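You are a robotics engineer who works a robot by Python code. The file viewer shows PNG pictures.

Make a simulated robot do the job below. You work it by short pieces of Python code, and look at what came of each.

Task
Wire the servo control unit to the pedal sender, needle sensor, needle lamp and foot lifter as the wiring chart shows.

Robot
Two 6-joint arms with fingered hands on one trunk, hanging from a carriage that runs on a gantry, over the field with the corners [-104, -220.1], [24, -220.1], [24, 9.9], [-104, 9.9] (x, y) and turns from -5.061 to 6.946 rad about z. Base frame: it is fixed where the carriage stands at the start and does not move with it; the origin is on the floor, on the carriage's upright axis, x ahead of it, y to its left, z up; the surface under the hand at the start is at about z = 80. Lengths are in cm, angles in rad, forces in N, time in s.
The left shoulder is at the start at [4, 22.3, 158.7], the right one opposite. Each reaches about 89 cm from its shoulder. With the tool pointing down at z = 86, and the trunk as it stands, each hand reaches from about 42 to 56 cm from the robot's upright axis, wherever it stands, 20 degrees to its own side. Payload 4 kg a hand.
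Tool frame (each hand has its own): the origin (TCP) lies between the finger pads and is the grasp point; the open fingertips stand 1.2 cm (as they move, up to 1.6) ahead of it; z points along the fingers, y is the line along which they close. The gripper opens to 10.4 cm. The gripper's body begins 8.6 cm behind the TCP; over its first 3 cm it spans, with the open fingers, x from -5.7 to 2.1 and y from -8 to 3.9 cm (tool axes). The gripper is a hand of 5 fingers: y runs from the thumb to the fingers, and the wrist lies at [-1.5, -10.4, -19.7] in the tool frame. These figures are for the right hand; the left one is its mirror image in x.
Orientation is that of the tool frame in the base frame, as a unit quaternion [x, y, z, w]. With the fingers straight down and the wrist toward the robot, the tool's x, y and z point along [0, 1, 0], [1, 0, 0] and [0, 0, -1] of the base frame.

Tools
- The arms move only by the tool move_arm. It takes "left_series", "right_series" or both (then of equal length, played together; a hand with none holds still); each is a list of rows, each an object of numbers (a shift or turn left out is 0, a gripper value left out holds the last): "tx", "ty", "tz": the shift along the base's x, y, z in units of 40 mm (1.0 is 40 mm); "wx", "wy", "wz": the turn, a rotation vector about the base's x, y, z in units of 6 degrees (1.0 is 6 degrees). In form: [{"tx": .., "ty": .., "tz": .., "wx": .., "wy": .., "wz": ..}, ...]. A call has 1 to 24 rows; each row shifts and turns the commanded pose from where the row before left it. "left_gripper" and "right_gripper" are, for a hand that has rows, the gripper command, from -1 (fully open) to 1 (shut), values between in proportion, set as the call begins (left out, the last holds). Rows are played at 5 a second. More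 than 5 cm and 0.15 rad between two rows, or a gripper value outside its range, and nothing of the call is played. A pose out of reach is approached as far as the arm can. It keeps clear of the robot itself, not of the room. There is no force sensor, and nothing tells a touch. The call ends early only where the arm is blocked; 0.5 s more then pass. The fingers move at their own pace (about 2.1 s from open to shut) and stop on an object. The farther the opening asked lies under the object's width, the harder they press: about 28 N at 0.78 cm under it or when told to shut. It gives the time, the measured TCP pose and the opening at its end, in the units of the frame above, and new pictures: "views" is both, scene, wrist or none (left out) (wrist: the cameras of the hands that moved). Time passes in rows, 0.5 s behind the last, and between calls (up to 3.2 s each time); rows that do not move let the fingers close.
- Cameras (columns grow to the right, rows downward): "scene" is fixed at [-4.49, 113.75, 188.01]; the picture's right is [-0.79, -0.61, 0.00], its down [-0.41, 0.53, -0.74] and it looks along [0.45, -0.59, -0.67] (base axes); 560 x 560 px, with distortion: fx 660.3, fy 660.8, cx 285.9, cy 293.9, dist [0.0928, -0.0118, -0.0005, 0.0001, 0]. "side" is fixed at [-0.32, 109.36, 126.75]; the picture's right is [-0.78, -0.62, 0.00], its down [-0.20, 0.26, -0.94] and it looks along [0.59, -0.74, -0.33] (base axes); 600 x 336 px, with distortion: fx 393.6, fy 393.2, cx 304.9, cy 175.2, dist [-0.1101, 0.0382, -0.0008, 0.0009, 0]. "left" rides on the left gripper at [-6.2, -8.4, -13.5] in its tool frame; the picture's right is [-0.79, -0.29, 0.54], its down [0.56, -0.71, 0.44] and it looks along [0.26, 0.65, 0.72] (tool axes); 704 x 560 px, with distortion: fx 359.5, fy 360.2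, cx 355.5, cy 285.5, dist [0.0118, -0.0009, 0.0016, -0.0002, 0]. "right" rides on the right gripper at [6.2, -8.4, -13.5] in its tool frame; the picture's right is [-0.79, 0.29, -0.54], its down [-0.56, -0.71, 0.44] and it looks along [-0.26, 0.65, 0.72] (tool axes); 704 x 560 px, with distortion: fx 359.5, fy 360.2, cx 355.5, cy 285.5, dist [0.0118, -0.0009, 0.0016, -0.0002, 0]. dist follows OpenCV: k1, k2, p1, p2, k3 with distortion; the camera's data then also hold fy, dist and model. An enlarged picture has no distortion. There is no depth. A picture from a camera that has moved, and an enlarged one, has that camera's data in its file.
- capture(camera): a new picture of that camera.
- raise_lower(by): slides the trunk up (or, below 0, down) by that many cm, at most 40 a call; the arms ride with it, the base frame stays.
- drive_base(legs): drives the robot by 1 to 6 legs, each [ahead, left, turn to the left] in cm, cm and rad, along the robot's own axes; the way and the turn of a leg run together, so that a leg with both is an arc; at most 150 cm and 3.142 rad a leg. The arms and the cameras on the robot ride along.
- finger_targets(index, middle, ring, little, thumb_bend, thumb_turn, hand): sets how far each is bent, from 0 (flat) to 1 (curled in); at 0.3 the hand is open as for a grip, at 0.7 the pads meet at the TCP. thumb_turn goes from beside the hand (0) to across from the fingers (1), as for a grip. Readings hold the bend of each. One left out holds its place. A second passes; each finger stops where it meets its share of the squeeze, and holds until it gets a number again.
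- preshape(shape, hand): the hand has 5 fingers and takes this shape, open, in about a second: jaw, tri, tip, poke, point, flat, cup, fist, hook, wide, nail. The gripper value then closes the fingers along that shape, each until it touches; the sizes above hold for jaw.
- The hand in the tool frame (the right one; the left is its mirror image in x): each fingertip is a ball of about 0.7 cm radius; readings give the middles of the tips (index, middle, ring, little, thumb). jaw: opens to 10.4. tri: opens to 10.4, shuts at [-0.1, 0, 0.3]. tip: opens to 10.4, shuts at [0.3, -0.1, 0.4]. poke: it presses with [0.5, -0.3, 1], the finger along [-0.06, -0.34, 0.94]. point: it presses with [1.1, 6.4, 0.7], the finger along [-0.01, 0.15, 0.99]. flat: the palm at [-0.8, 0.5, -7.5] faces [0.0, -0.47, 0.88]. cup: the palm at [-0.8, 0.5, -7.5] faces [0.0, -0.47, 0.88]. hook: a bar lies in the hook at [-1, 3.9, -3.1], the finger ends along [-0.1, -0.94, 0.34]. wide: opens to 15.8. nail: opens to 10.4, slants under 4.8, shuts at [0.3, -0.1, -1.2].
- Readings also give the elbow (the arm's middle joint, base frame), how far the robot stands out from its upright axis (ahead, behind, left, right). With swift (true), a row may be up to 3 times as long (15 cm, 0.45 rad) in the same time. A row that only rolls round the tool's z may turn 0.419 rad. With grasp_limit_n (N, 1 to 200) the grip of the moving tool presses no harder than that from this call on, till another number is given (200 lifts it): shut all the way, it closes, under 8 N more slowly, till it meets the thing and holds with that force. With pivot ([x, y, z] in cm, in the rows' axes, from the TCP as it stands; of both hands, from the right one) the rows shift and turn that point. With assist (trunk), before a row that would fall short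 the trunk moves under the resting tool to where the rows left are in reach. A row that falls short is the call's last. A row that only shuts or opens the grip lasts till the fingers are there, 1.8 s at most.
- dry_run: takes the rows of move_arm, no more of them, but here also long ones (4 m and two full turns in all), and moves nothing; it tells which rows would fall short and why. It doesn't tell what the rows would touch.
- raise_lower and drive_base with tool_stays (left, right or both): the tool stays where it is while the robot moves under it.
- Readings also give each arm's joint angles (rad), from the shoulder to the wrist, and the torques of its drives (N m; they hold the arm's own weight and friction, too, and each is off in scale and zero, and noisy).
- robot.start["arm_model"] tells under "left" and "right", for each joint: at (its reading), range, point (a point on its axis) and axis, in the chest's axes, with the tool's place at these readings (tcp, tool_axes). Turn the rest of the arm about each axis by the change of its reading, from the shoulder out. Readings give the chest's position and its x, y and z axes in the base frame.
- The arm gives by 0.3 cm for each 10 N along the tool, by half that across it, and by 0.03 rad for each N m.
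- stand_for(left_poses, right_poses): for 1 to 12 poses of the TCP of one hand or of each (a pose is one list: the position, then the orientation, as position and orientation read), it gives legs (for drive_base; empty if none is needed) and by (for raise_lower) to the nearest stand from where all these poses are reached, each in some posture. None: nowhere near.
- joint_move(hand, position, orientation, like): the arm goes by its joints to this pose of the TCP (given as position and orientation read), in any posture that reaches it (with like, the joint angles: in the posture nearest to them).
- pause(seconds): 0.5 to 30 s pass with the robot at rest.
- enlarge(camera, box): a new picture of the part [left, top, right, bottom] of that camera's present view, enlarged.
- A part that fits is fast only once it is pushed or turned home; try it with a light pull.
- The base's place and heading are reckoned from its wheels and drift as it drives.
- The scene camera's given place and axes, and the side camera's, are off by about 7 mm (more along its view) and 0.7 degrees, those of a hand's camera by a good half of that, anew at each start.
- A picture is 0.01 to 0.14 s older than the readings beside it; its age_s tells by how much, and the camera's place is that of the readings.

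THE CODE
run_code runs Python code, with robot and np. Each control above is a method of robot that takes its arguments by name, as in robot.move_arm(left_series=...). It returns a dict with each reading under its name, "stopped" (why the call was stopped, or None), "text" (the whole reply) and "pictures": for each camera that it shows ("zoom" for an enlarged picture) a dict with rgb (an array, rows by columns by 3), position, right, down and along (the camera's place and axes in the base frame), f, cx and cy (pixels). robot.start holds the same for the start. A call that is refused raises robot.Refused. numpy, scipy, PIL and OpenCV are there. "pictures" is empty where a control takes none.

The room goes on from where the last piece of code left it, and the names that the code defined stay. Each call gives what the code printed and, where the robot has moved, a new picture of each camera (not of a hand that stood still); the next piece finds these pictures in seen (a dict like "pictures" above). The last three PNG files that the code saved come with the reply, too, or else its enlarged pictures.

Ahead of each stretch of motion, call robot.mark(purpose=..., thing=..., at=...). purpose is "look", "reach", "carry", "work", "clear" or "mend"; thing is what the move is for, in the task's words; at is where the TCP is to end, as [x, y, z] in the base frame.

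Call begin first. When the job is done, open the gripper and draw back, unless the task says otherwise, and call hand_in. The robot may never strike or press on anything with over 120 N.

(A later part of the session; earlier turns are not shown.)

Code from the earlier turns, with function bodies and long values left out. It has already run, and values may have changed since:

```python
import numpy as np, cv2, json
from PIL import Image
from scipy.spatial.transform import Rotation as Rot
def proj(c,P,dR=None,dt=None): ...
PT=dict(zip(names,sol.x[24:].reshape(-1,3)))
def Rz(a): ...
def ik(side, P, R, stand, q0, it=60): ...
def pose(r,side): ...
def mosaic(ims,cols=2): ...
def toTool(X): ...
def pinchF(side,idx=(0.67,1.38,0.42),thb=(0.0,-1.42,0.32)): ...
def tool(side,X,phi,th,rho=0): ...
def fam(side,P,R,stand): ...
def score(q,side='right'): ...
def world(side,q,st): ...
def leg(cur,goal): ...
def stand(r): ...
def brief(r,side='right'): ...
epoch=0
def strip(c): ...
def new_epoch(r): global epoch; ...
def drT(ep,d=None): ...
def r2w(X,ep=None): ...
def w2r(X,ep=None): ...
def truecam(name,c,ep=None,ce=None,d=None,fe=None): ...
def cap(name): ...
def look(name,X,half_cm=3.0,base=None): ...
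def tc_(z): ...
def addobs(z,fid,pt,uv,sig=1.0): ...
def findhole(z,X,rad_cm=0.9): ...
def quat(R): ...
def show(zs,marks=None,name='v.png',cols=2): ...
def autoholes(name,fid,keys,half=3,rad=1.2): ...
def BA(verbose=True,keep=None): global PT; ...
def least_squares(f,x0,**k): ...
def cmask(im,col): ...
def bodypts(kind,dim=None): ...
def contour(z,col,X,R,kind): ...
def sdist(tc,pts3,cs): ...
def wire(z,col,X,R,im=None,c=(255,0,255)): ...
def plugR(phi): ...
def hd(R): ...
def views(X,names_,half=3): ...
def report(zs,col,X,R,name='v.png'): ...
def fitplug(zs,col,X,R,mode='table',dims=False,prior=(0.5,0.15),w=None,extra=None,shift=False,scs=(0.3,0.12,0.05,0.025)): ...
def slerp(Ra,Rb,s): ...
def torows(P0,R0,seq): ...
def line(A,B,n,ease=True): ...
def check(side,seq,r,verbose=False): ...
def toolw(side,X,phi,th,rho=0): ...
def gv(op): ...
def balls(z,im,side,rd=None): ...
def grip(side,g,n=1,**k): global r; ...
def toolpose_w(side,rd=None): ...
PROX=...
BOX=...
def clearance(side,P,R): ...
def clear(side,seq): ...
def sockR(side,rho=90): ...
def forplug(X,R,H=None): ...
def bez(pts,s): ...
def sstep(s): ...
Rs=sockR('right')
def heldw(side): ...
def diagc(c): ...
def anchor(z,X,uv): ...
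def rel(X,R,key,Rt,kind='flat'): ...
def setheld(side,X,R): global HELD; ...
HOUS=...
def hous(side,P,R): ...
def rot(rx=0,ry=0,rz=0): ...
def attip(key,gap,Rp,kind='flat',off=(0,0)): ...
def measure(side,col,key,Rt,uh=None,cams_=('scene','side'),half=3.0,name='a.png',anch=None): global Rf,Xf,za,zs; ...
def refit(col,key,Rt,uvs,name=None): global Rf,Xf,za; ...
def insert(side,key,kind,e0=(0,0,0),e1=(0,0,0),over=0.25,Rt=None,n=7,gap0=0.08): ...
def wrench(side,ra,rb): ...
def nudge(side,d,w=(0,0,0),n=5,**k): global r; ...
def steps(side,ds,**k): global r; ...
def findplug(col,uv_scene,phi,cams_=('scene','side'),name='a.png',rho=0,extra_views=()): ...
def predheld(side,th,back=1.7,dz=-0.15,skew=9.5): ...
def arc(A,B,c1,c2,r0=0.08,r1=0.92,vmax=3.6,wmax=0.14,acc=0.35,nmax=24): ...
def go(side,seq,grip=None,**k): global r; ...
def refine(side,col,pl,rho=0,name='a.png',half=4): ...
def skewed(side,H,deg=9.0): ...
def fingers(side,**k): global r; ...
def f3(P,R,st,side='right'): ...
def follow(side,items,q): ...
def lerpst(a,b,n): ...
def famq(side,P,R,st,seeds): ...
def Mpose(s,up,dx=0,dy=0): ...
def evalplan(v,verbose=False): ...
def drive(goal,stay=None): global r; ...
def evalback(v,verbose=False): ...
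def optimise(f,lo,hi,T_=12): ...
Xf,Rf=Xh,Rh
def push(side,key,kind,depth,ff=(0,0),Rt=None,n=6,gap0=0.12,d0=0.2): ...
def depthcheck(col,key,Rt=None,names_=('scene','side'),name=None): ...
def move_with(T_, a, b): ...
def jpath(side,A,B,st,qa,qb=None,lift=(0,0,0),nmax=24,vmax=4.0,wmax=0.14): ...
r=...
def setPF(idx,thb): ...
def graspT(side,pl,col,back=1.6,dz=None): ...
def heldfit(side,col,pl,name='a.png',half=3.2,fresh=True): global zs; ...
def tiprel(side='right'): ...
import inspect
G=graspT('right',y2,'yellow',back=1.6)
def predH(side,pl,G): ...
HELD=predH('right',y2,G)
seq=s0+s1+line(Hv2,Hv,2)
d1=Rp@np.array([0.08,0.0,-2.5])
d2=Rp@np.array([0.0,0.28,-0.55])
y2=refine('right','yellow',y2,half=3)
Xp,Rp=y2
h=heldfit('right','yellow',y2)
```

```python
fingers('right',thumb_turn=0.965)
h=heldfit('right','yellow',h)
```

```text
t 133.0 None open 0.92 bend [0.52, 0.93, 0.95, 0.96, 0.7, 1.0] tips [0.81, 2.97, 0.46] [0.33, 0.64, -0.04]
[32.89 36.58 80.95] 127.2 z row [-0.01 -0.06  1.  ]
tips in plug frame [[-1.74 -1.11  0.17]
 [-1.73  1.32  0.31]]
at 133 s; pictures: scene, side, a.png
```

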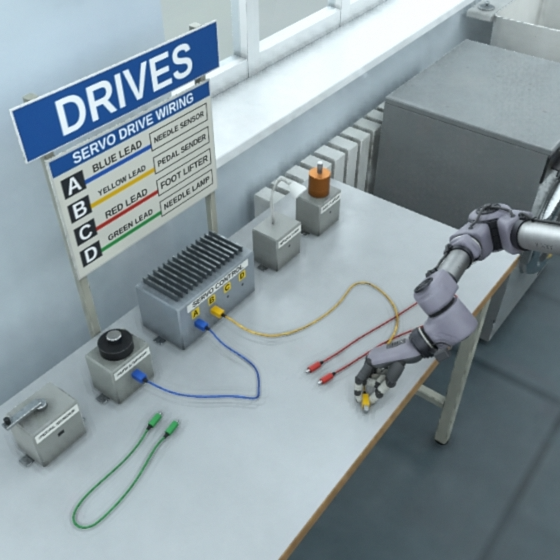

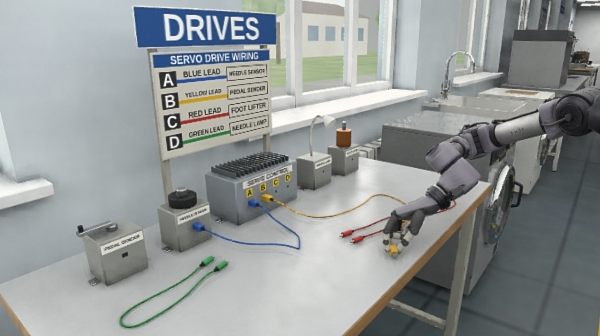

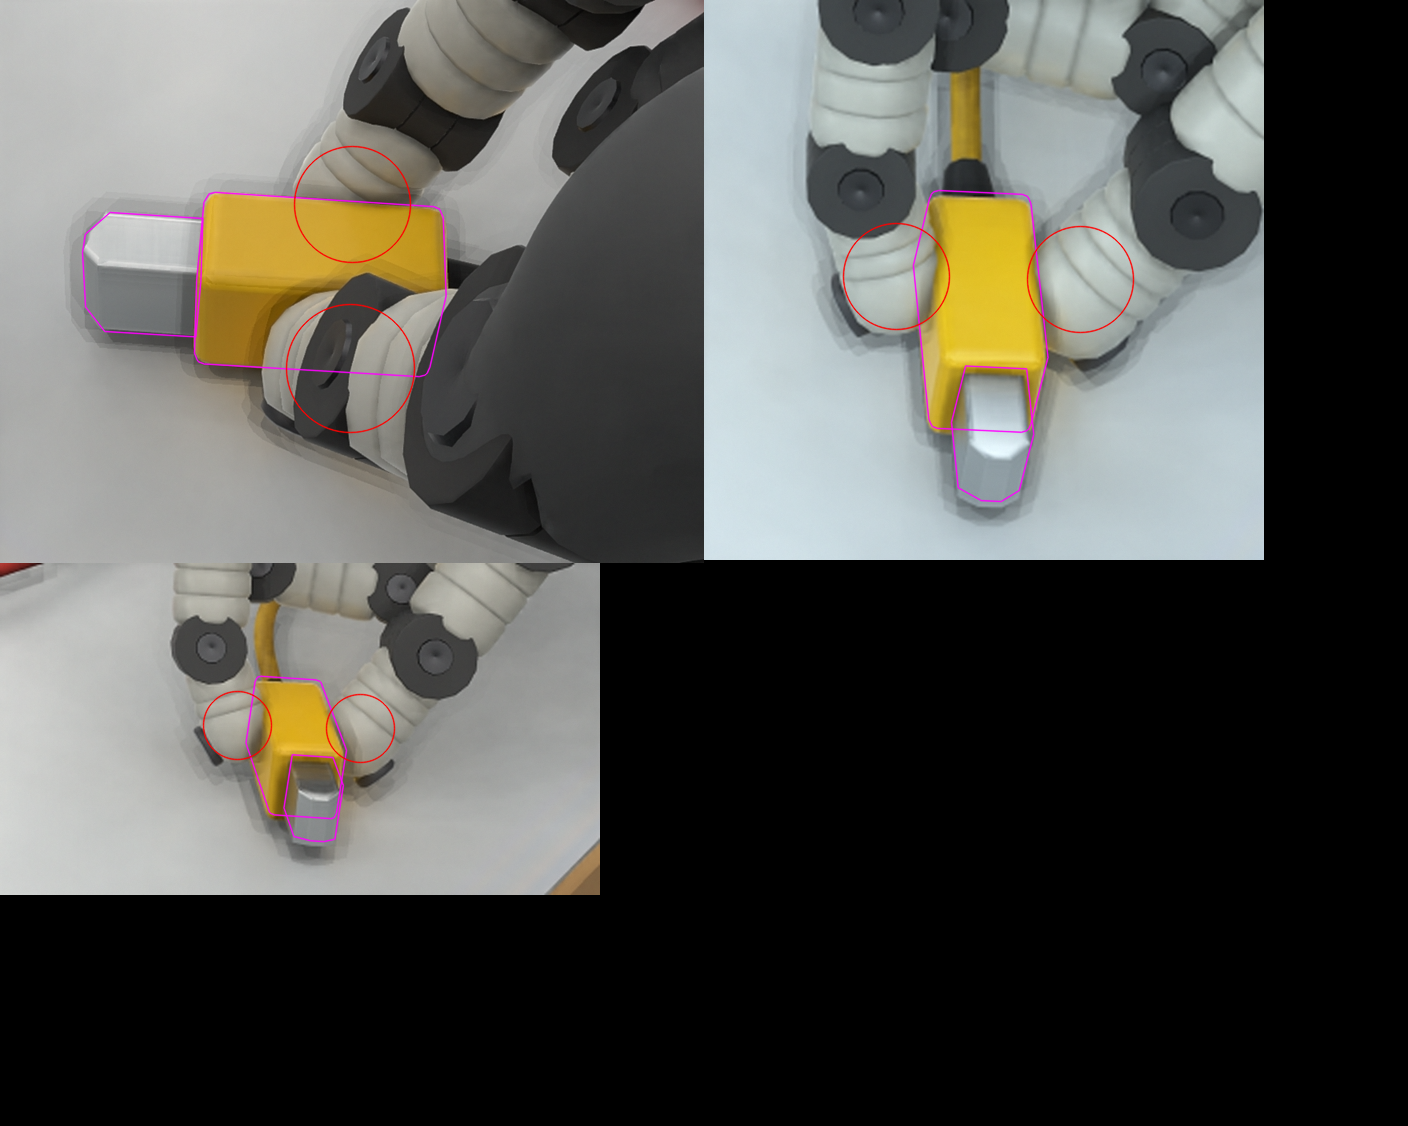

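```python
print(HELD)
T0=attip('pedal',3,Rs); T1=attip('pedal',-1.3,Rs); print(T1[0],clearance('right',*T1),hous('right',*T1))
for x in (-4,0,4,8):
  for h in (1.6,1.7,1.85,2.0):
    print(x,h,[float(round(min(score(f3(*T,(x,9.2,h,z))) for T in (T0,T1)),2)) for z in (108,112.5,117,122)])
```

```text
(array([1.93, 1.42, 1.25]), array([[ 0.84, -0.23,  0.49],
       [-0.28, -0.96,  0.03],
       [ 0.47, -0.16, -0.87]]))
[71.03 78.98 87.38] (np.float64(3.537867412233271), 2, np.float64(-0.19194628983653106), 1) (np.float64(1.3), array([73.46, 63.73, 95.5 ]))
-4 1.6 [-1.0, -1.0, -1.0, -1.0]
-4 1.7 [-1.0, -1.0, -1.0, -1.0]
-4 1.85 [-0.01, -0.16, -1.0, -1.0]
-4 2.0 [-1.0, -1.0, -1.0, -1.0]
0 1.6 [0.07, -0.06, -1.0, -1.0]
0 1.7 [0.22, 0.13, -0.03, -1.0]
0 1.85 [0.32, 0.26, 0.15, -0.07]
0 2.0 [-1.0, -1.0, -1.0, 0.07]
4 1.6 [0.37, 0.3, 0.18, -0.07]
4 1.7 [0.46, 0.4, 0.31, 0.13]
4 1.85 [0.26, 0.49, 0.41, 0.28]
4 2.0 [-1.0, -1.0, -1.0, 0.11]
8 1.6 [0.34, 0.35, 0.36, 0.28]
8 1.7 [0.5, 0.49, 0.49, 0.39]
8 1.85 [0.25, 0.58, 0.53, 0.47]
8 2.0 [-1.0, -1.0, -1.0, 0.01]
at 133 s; pictures: none, as the robot has not moved
```

```python
print(BOX); print(PROX); print(HOUS)
A_,t_=drT(epoch)
for T in (T1,):
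    X=(T[0]+PROX[:,:3]@T[1].T)@A_.T+t_; print(np.c_[X,PROX[:,3]].round(1))
    X=(T[0]+HOUS@T[1].T)@A_.T+t_; print(X.min(0),X.max(0))
    tp=np.array(r['right_fingertips']); print(((T[0]+tp@T[1].T)@A_.T+t_).round(1))
zs=views([75,62,91],['scene','side'],9); show(zs,marks=[[72.93,61.06,89.7],[77,61,94]],name='a.png')
```

```text
[(73.05, 86, 22.8, 47.4, 92.7), (75.2, 85, 23.5, 47, 93.9), (72.9, 82, 56.5, 65.9, 89.7), (73.6, 80.3, 57.9, 64.6, 94.2), (72.8, 82, 74.4, 84, 89.7), (75, 79, 78, 88, 92.5), (73.2, 82, 4.4, 13.7, 89.7), (73.3, 82, -13.7, -4.3, 89.7), (74.3, 81, -12.3, -5.6, 99)]
[[  0.72   1.7    0.5    0.8 ]
 [  0.85  -0.7    0.35   0.9 ]
 [ -1.     3.8   -2.8    0.95]
 [ -1.     1.    -2.3    0.85]
 [ -2.9    3.5   -3.4    0.95]
 [ -2.7    0.8   -3.2    0.85]
 [  1.1    3.    -7.2    1.2 ]
 [  1.     3.2   -3.2    0.9 ]
 [ -4.9    2.6   -4.2    0.9 ]
 [ -4.5    0.3   -4.     0.8 ]
 [ -4.8    2.2   -7.5    1.1 ]
 [  0.    -4.5   -9.     2.  ]
 [  0.    -3.4   -4.5    1.1 ]
 [ -1.5   -2.   -11.     3.  ]
 [ -1.5   -6.3  -14.2    3.8 ]
 [ -1.5  -10.4  -19.7    5.3 ]
 [  6.4   -8.9  -14.1    1.1 ]
 [  6.8   -9.9  -15.2    1.1 ]]
[[  7.64  -8.02 -13.47]
 [  8.01  -8.93 -14.47]
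 [  8.4   -9.91 -15.55]
 [  6.47  -9.51 -12.54]
 [  6.83 -10.42 -13.55]
 [  7.22 -11.4  -14.63]
 [  5.98  -7.42 -14.6 ]
 [  6.35  -8.33 -15.61]
 [  6.74  -9.3  -16.69]
 [  4.81  -8.91 -13.68]
 [  5.17  -9.82 -14.69]
 [  5.56 -10.79 -15.77]]
[[ 71.4  79.   85.5   0.8]
 [ 72.1  78.9  87.8   0.9]
 [ 67.8  76.9  84.4   1. ]
 [ 68.8  77.4  87.    0.8]
 [ 66.   77.3  85.2   1. ]
 [ 67.   77.5  87.7   0.8]
 [ 67.8  72.1  85.4   1.2]
 [ 69.5  75.6  84.6   0.9]
 [ 64.2  77.6  86.7   0.9]
 [ 65.3  77.7  88.8   0.8]
 [ 62.9  74.7  87.6   1.1]
 [ 68.1  71.3  93.1   2. ]
 [ 69.9  75.1  91.4   1.1]
 [ 65.2  70.2  91.4   3. ]
 [ 64.9  67.5  96.    3.8]
 [ 63.5  62.8 100.9   5.3]
 [ 72.4  63.8  96.7   1.1]
 [ 72.5  62.7  97.8   1.1]]
[71.21 61.4  95.47] [73.65 65.16 99.03]
[[71.1 78.9 84.3]
 [68.2 75.4 88.8]
 [66.5 75.5 89.5]
 [64.9 75.7 90.3]
 [71.1 78.8 86.7]]
at 133 s; pictures: a.png
```

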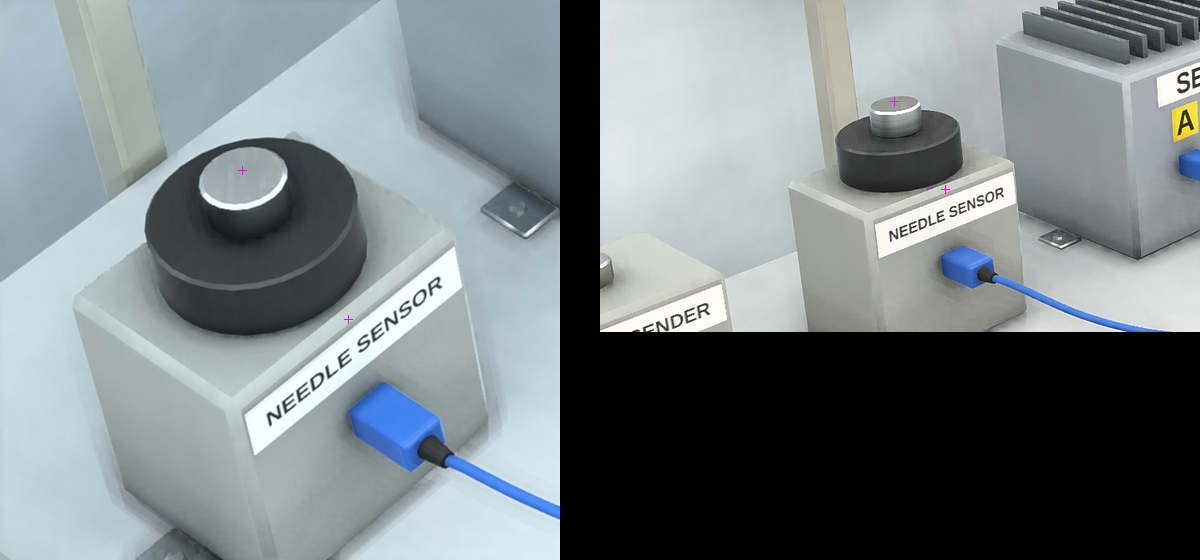

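```python
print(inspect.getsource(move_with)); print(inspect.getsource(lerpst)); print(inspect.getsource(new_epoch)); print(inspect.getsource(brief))
st=stand(r); st2=(7,9.2,1.8,st[3])
def ride(T,sa,sb):
    Rr=Rz(sb[2]-sa[2]); return (np.array([sb[0],sb[1],sb[3]])+Rr@(T[0]-np.array([sa[0],sa[1],sa[3]])),Rr@T[1])
Tm=attip('pedal',17,Rs,off=(-9,9)); Tn=ride(Tm,st2,st); print(Tm[0],Tn[0])
print(f3(*Tn,st))
for s in np.linspace(0,1,6):
    si=tuple(np.array(st)+(np.array(st2)-np.array(st))*s); T=ride(Tn,st,si); print(T[0].round(1),np.round(clearance('right',*T),1))
A=pose(r,'right'); qa=np.array(r['right_joint angles'])
A1=(A[0]+[0,0,3],A[1])
seq=line(A,A1,3,ease=False)+jpath('right',A1,Tn,st,qa,f3(*Tn,st),lift=(0,0,6),nmax=21)
print(len(seq)); check('right',seq,r); clear('right',seq[1:]); print(np.array([s[0] for s in seq]).round(1))
```

```text
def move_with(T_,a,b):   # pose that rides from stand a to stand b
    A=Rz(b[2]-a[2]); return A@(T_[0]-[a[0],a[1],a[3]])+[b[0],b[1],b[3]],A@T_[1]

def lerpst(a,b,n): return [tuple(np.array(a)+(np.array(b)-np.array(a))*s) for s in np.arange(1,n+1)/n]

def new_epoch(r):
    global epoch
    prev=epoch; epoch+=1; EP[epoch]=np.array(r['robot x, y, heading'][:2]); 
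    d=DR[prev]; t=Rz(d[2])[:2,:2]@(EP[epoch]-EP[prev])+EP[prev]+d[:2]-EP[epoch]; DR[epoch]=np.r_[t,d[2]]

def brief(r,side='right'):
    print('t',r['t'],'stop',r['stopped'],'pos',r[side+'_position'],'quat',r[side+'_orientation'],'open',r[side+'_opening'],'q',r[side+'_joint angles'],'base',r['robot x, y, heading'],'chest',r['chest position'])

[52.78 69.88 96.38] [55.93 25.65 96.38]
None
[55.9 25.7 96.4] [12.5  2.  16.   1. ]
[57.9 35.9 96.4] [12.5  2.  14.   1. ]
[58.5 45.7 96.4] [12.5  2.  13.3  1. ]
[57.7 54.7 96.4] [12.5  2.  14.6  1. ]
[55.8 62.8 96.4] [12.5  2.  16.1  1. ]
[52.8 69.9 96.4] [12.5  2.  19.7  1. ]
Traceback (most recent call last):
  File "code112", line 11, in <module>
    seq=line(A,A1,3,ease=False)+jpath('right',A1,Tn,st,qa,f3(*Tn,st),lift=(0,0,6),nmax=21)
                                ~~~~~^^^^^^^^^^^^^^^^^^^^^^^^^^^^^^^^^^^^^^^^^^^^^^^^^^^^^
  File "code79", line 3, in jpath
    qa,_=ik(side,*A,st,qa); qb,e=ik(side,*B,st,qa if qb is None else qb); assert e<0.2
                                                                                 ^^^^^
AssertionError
at 133 s; pictures: none, as the robot has not moved
```

```python
Tp=attip('pedal',4,Rs,off=(0,0.5)); qe=f3(*Tp,st2); print(qa,qe)
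for s in (0.4,0.5,0.6,0.7,0.8,1):
    q=qa+(qe-qa)*s; Tn=world('right',q,st)[:2]; Te=world('right',q,st2)[:2]
    print(s,Tn[0].round(1),(Tn[1]@HELD[1])[:,0].round(2),Te[0].round(1),(Te[1]@HELD[1])[:,0].round(2))
```

```text
[-0.18  1.14  0.    2.24 -2.69  1.09 -1.52] [ 0.27  1.18  0.    1.17 -2.17  0.89  0.51]
0.4 [49.  35.5 83.7] [0.33 0.79 0.52] [41.1 72.8 83.7] [-0.26  0.82  0.52]
0.5 [53.3 34.7 84.7] [0.56 0.61 0.56] [44.9 75.1 84.7] [0.03 0.83 0.56]
0.6 [57.6 33.4 85.7] [0.75 0.38 0.55] [49.  76.9 85.7] [0.33 0.77 0.55]
0.7 [61.7 31.7 86.5] [0.87 0.11 0.48] [53.3 78.2 86.5] [0.59 0.64 0.48]
0.8 [65.5 29.5 87.2] [ 0.92 -0.17  0.36] [57.6 79.  87.2] [0.81 0.46 0.36]
1 [71.7 24.2 87.9] [ 0.77 -0.64  0.  ] [65.7 78.9 87.9] [1.   0.01 0.  ]
at 133 s; pictures: none, as the robot has not moved
```

```python
q=qa+(qe-qa)*0.58; P,R=world('right',q,st)[:2]; Tn=(P+[0,-1,10.5],R); qn,e=ik('right',*Tn,st,q); print(Tn[0],qn,e)
A=pose(r,'right'); A1=(A[0]+[0,0,3],A[1])
seq=line(A,A1,3,ease=False)+jpath('right',A1,Tn,st,qa,qn,lift=(0,0,4),nmax=21)
print(len(seq)); check('right',seq,r); clear('right',seq[1:]); print(np.array([s[0] for s in seq]).round(1))
for s in np.linspace(0,1,6):
    si=tuple(np.array(st)+(np.array(st2)-np.array(st))*s); T=ride(Tn,st,si); print(T[0].round(1),np.round(clearance('right',*T),1))
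s2=jpath('right',ride(Tn,st,st2),Tp,st2,qn,qe); print(len(s2)); clear('right',s2); print([round(float(m),2) for m,_ in follow('right',[(T,st2) for T in s2],qn)])
```

```text
[56.79 32.74 95.97] [ 0.13  1.41  0.    1.69 -2.16  1.05 -0.28] 0.0025755508980655705
17
check: margin 0.19 max dq 0.1 lowest elbow/wrist 97.3 end q [ 0.13  1.42  0.    1.69 -2.16  1.05 -0.28]
table 2.18 part 1 row 0 | boxes 14.06 part 0 row 15 | end [11.62  8.   14.06  0.  ]
[[32.4 33.9 81.9]
 [32.4 33.9 82.9]
 [32.4 33.9 83.9]
 [33.2 34.1 85.4]
 [34.7 34.4 87. ]
 [36.6 34.7 88.5]
 [38.5 34.9 89.7]
 [40.4 35.1 90.7]
 [42.4 35.2 91.5]
 [44.3 35.2 92.3]
 [46.3 35.1 92.9]
 [48.2 34.9 93.5]
 [50.2 34.6 94. ]
 [52.1 34.2 94.6]
 [54.  33.7 95.1]
 [55.7 33.1 95.6]
 [56.8 32.7 96. ]]
[56.8 32.7 96. ] [11.6  8.  14.1  0. ]
[57.8 43.1 96. ] [11.6  8.  12.8  7. ]
[57.3 52.7 96. ] [11.6  8.  12.7  7. ]
[55.6 61.5 96. ] [11.6  8.  14.2  7. ]
[52.7 69.3 96. ] [11.6  8.  15.8  6. ]
[48.8 75.8 96. ] [11.6  8.  19.4  6. ]
11
table 4.04 part 2 row 10 | boxes 5.11 part 1 row 10 | end [4.04 2.   5.11 1.  ]
[0.7, 0.7, 0.7, 0.7, 0.7, 0.7, 0.7, 0.7, 0.69, 0.69, 0.69]
at 133 s; pictures: none, as the robot has not moved
```

```python
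robot.mark(purpose='carry',thing='second yellow plug to the pedal sender',at=[float(a) for a in Tp[0]])
go('right',seq)
Xh,Rh=heldw('right'); zs=views(Xh-1.3*Rh[:,0],['right','scene','side'],3.2)
hh=fitplug(zs,'yellow',Xh,Rh,mode='free',w=[1,.8,.6],shift=True,scs=(0.3,0.12,0.05)); print(hh[0]-Xh,np.degrees(Rot.from_matrix(hh[1]@Rh.T).as_rotvec()))
Image.fromarray(mosaic([wire(z,'yellow',*hh) for z in zs],2)).save('a.png')
```

```text
t 136.9 stop None pos [56.57, 32.56, 96.11] quat [0.798, 0.107, 0.294, -0.515] open 0.92 q [0.105, 1.445, 0.0, 1.702, -2.155, 1.028, -0.253] base [-17.97, 8.82, 1.096] chest [-18.24, 9.03, 112.54]
  err [-0.22 -0.18  0.14] [ 0.06 -0.38 -0.14] tips [0.8, 3.02, 0.38] [0.33, 0.64, -0.04]
[ 0.06  0.1  -0.09] [1.86 1.09 0.44]
at 137 s; pictures: scene, right, side, a.png
```

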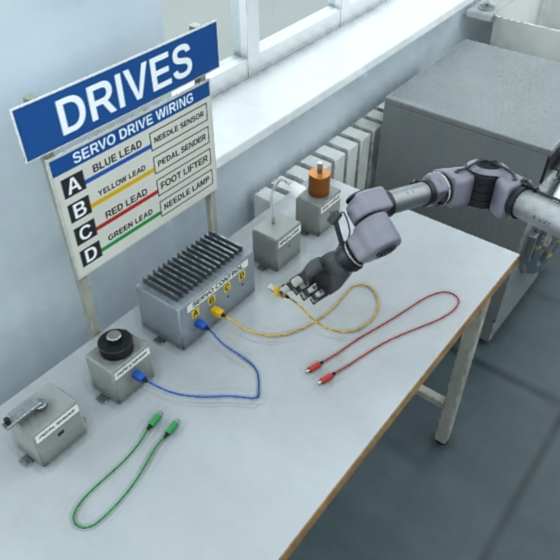

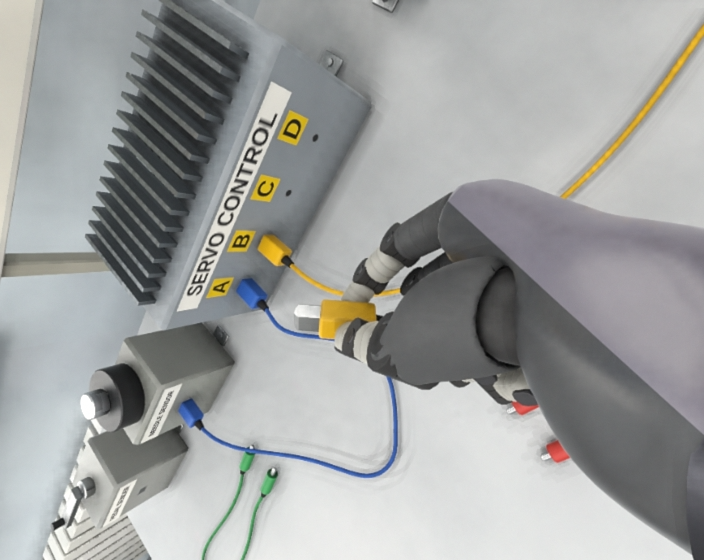

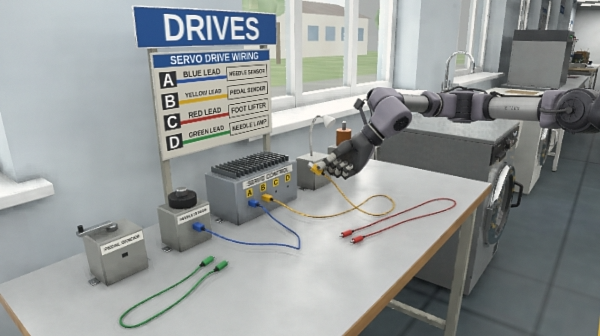

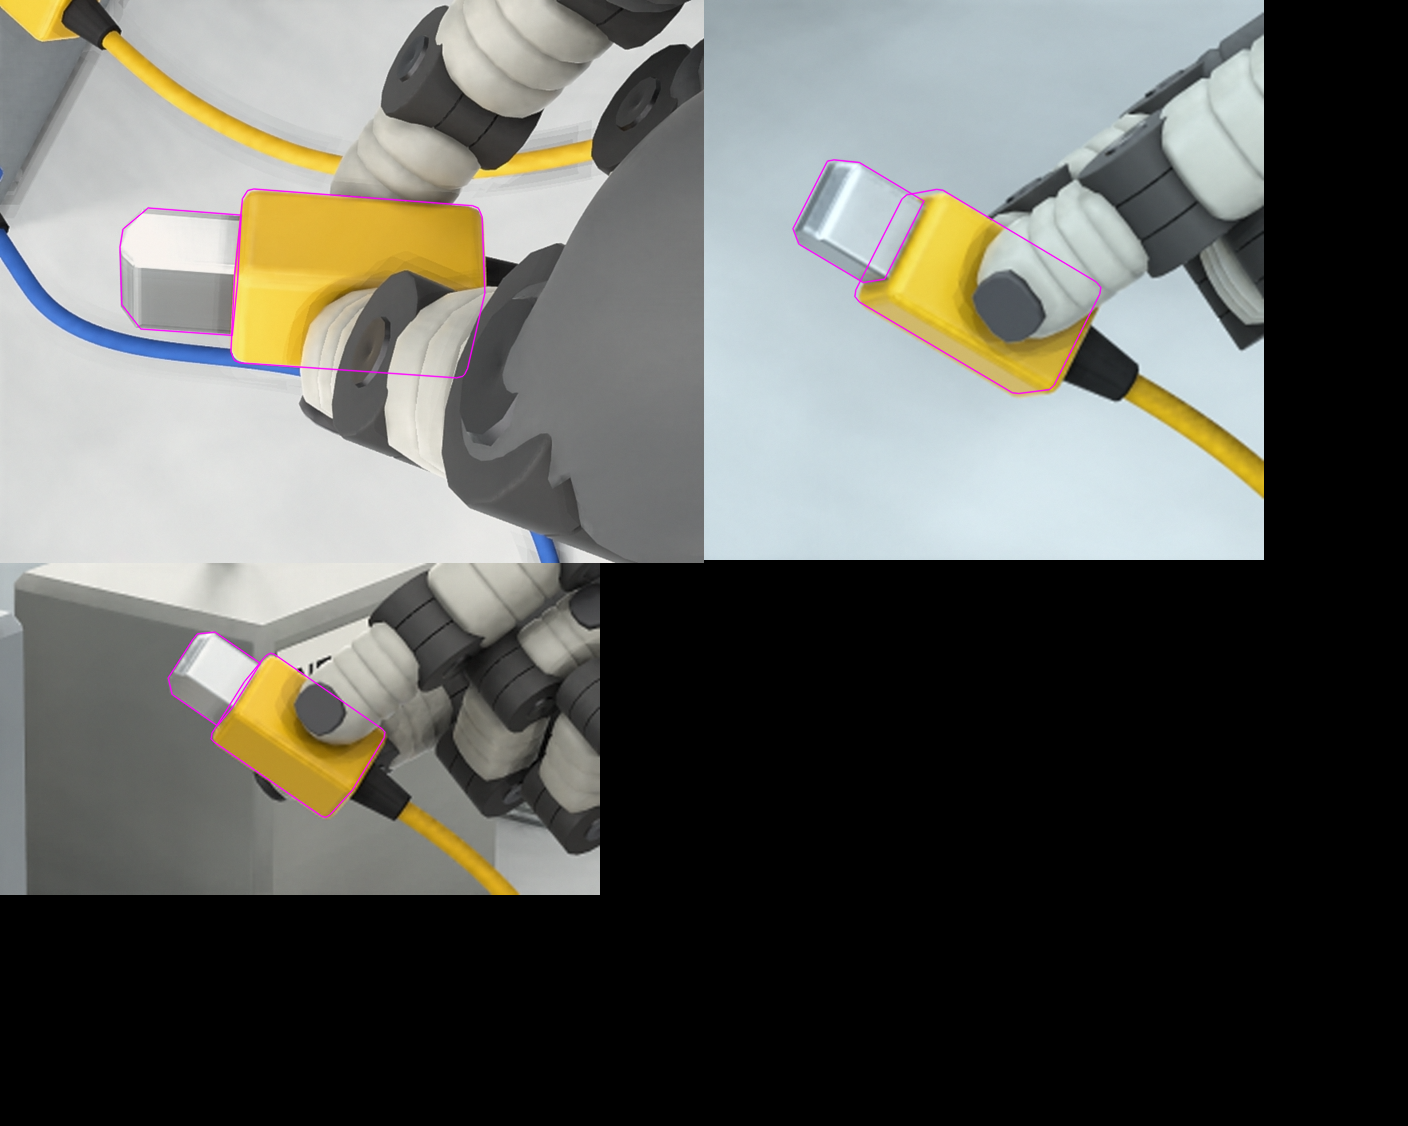

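```python
drive((7.3,9.0,1.8))
zz=autoholes('right','r11',['pedal'],half=4,rad=1.5)
show(zz,marks=[PT['pedal']],name='a.png')
```

```text
t 139.2 stop None pos [50.44, 74.25, 96.08] quat [0.717, 0.367, 0.106, -0.583] open 0.92 q [0.106, 1.443, 0.0, 1.703, -2.159, 1.03, -0.253] base [7.11, 8.69, 1.776] chest [7.08, 8.85, 112.7]
pedal [353.81 264.45] [352.54 282.76]
at 139 s; pictures: scene, right, left, side, a.png
```

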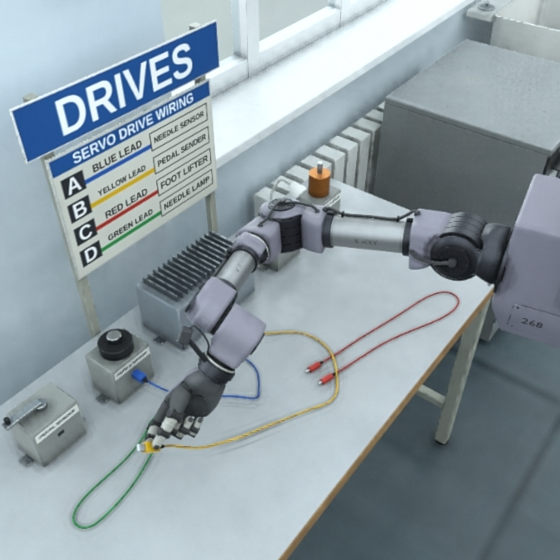

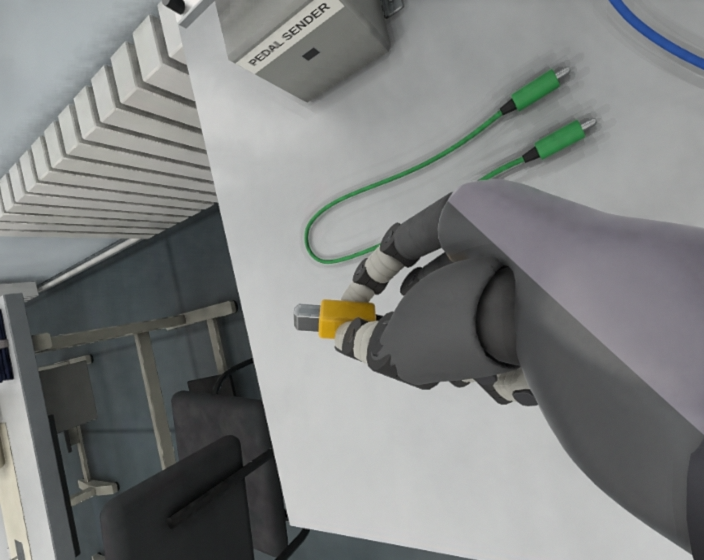

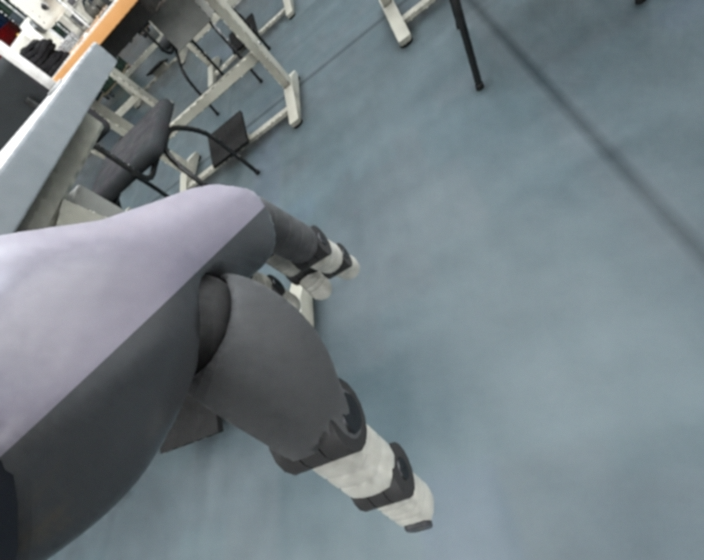

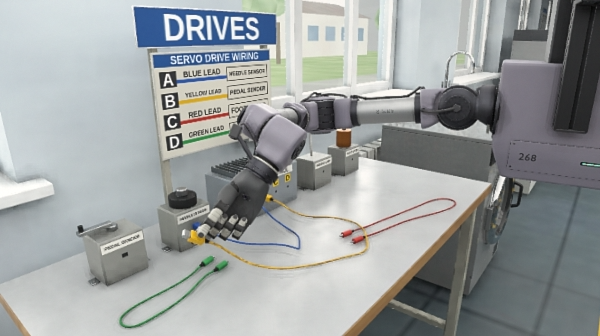

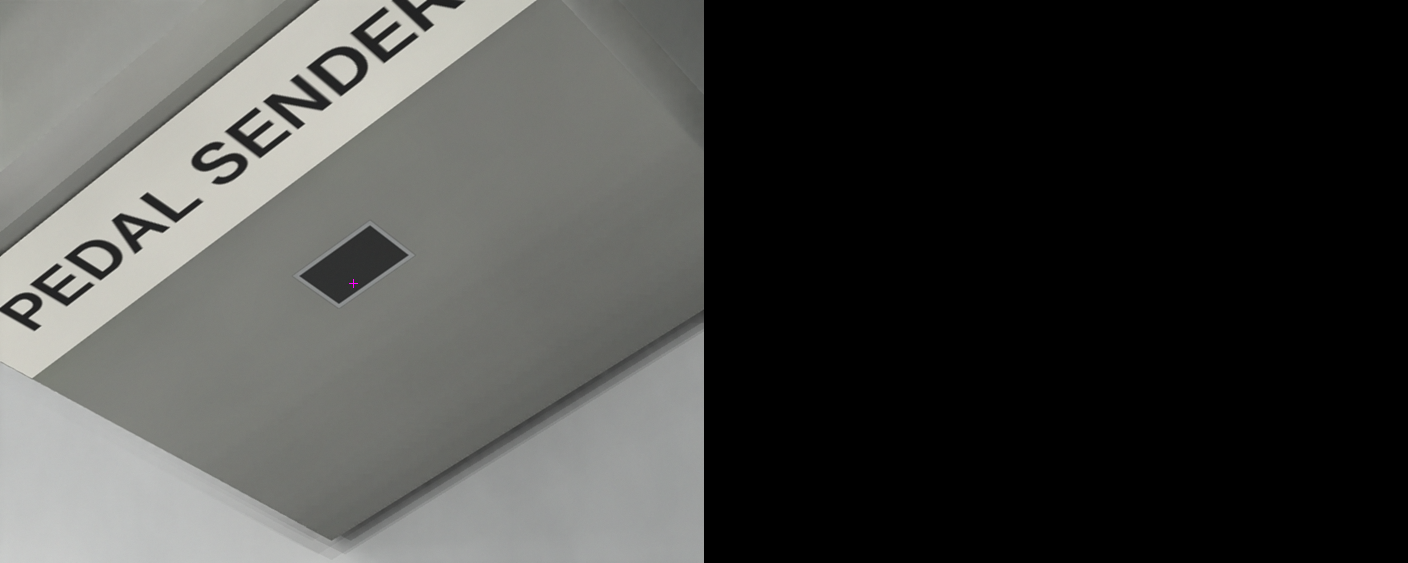

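```python
Xh,Rh=heldw('right'); zs=views(Xh-1.3*Rh[:,0],['right'],3.2)
hh=fitplug(zs,'yellow',Xh,Rh,mode='free',w=[1],scs=(0.12,0.05)); print(hh[0]-Xh,np.degrees(Rot.from_matrix(hh[1]@Rh.T).as_rotvec()))
setheld('right',*hh)
st=stand(r); Tp=attip('pedal',4,Rs,off=(0,0.6)); Tq=attip('pedal',1.5,Rs)
seq=jpath('right',pose(r,'right'),Tp,st,np.array(r['right_joint angles']),qe)+line(Tp,Tq,3)
check('right',seq,r); clear('right',seq)
robot.mark(purpose='carry',thing='second yellow plug to the pedal sender',at=[float(a) for a in Tq[0]])
go('right',seq)
measure('right','yellow','pedal',Rs,anch=('right','scene','side'))
```

```text
[ 0.03 -0.07  0.02] [-0.53 -0.63 -0.75]
check: margin 0.62 max dq 0.08 lowest elbow/wrist 99.2 end q [ 0.36  1.1   0.    1.05 -2.18  0.86  0.38]
table 3.46 part 2 row 12 | boxes 2.59 part 1 row 12 | end [3.46 2.   2.59 1.  ]
t 142.2 stop None pos [68.4, 78.94, 87.3] quat [0.706, -0.267, 0.081, -0.651] open 0.92 q [0.351, 1.115, 0.0, 1.059, -2.169, 0.859, 0.379] base [7.15, 8.7, 1.776] chest [7.19, 8.8, 112.56]
  err [ 0.15 -0.06 -0.06] [0.12 0.06 0.1 ] tips [0.8, 3.02, 0.38] [0.33, 0.64, -0.04]
scene anchor shift px [0.82 0.47]
side anchor shift px [0.95 0.59]
tip rel socket [-1.5   0.27 -0.26] front [-2.8   0.22 -0.25] rot err deg (roll,pitch,yaw) [3.98 0.65 2.11]
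moved in hand [-0.15  0.28 -0.19] [3.86 0.59 2.01]
at 142 s; pictures: scene, right, side, a.png
```

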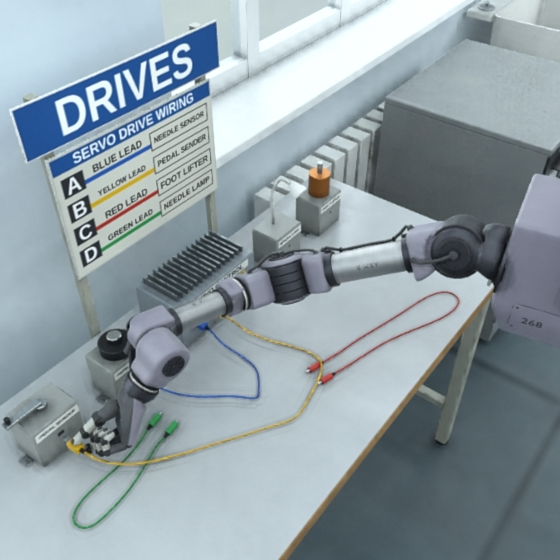

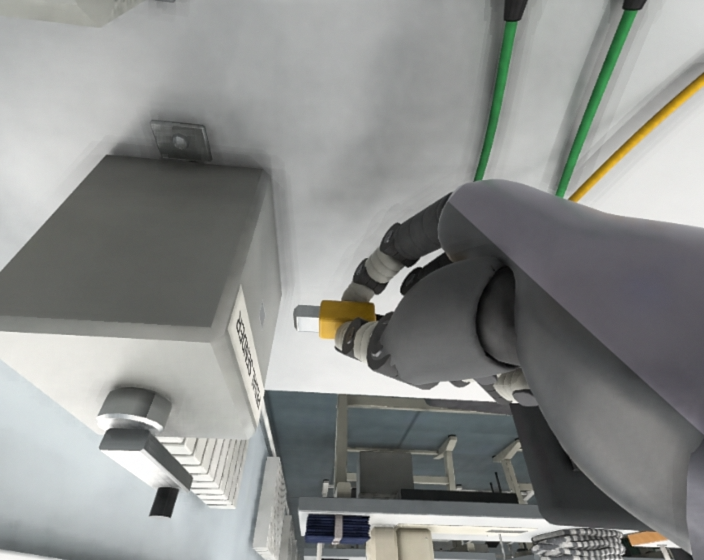

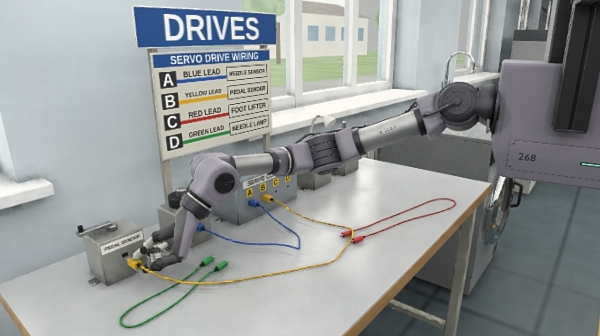

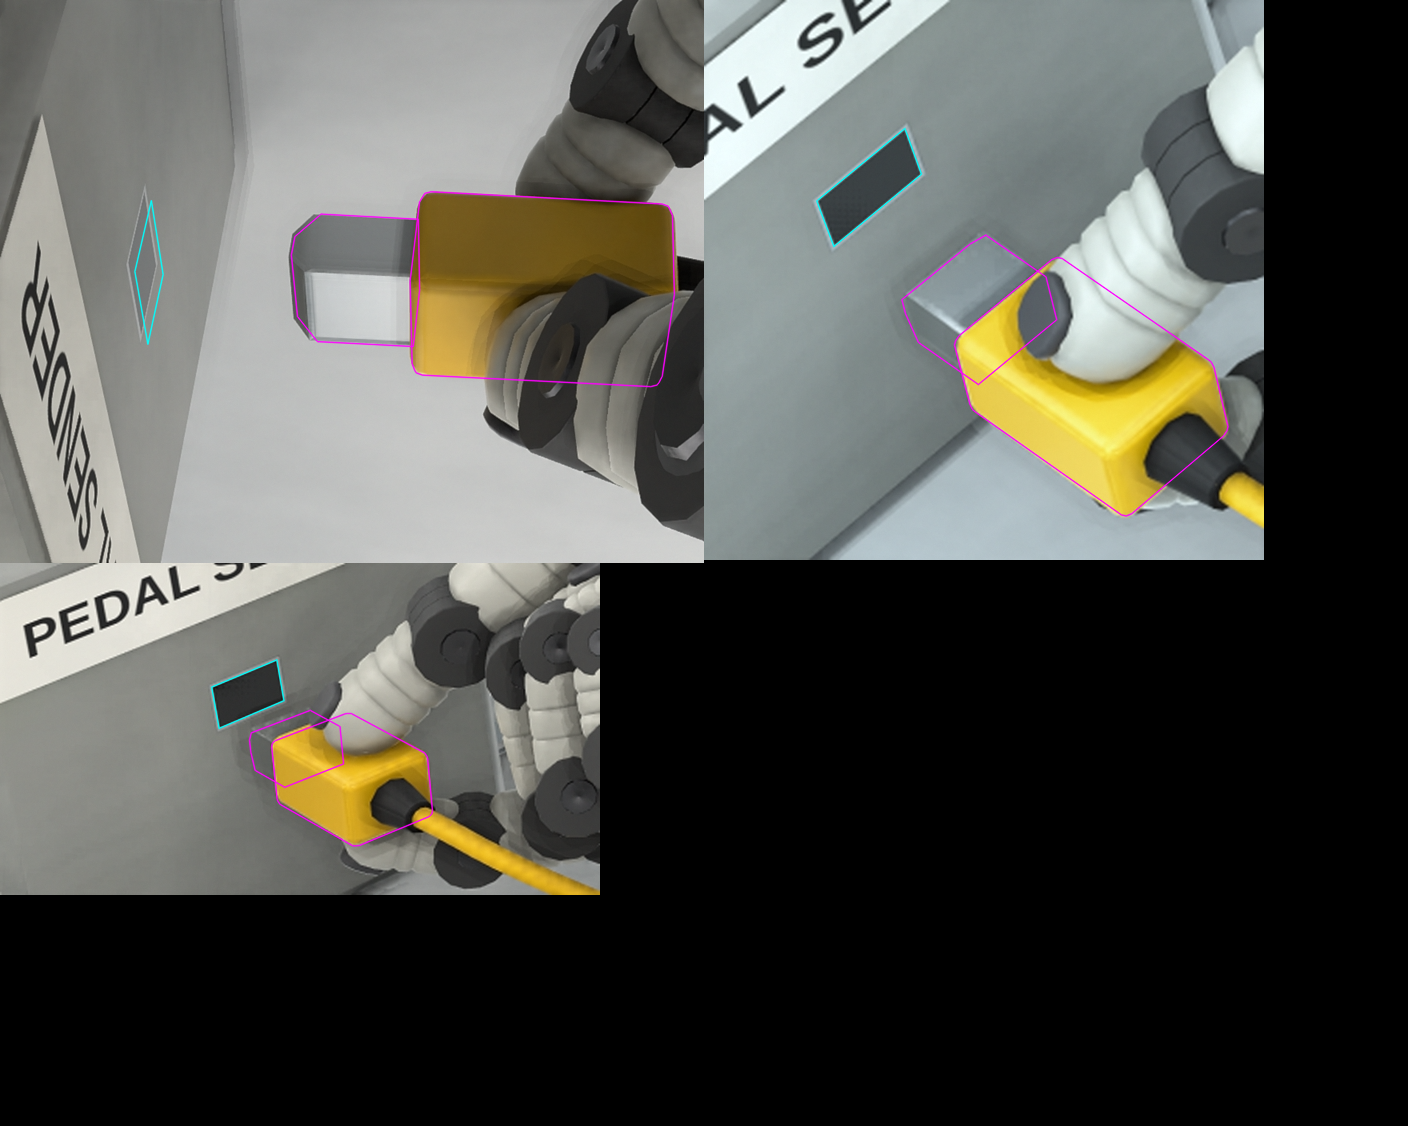

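```python
uvs=[np.array([142.3,263.5]),findhole(zs[1],PT['pedal'],0.35)[0],findhole(zs[2],PT['pedal'],0.35)[0]]
refit('yellow','pedal',Rs,uvs,name='a.png')
```

```text
right anchor shift px [-6.87 -9.2 ]
scene anchor shift px [0.82 0.47]
side anchor shift px [0.95 0.59]
tip rel socket [-1.58  0.3  -0.15] front [-2.88  0.25 -0.15] rot err deg (roll,pitch,yaw) [3.55 0.06 1.89]
at 142 s; pictures: a.png
```

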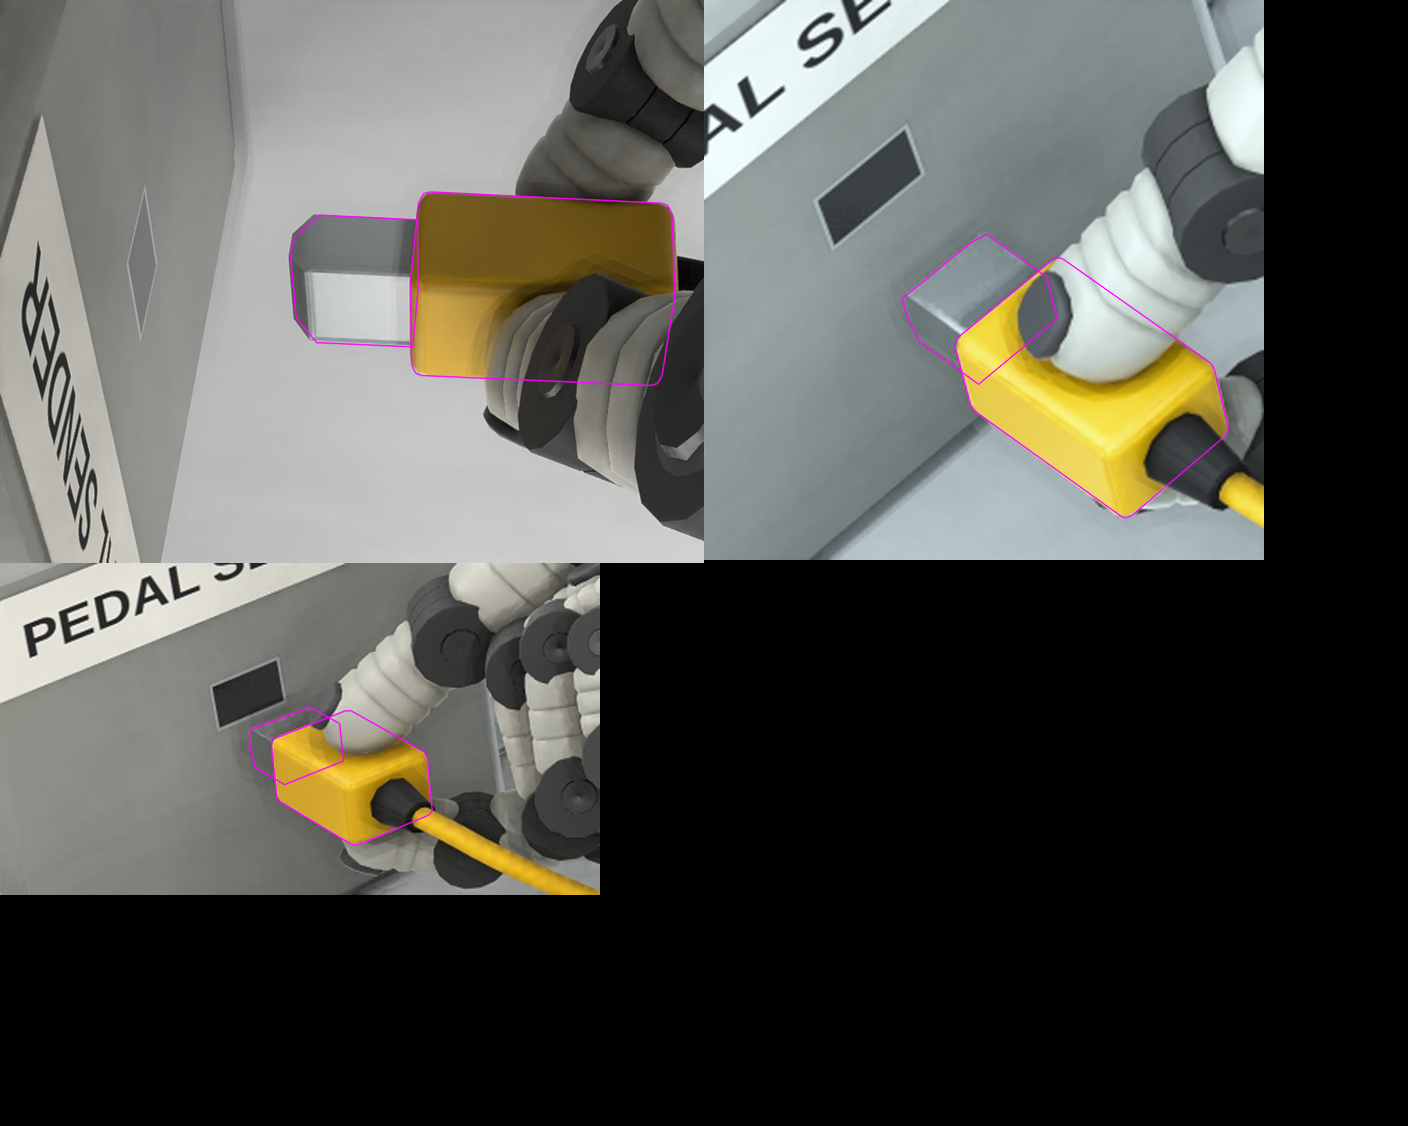

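```python
setheld('right',Xf,Rf)
Tq=attip('pedal',0.35,Rs); seq=line(pose(r,'right'),Tq,3)
go('right',seq)
measure('right','yellow','pedal',Rs,anch=())
Image.fromarray(mosaic([z['rgb'] for z in zs],2)).save('b.png')
print(proj(tc_(zs[0]),PT['pedal']))
```

```text
t 143.2 stop None pos [69.4, 79.01, 87.62] quat [0.722, -0.274, 0.101, -0.627] open 0.92 q [0.44, 1.093, 0.0, 1.007, -2.239, 0.962, 0.358] base [7.15, 8.7, 1.776] chest [7.19, 8.81, 112.56]
  err [-0.22  0.14  0.15] [-0.14 -0.15  0.11] tips [0.8, 3.02, 0.38] [0.33, 0.64, -0.04]
tip rel socket [-0.41  0.04  0.  ] front [-1.71  0.03  0.01] rot err deg (roll,pitch,yaw) [0.22 0.27 0.37]
moved in hand [ 0.15 -0.1  -0.15] [0.36 0.42 0.26]
[189.09 266.3 ]
at 143 s; pictures: scene, right, side, a.png, b.png
```

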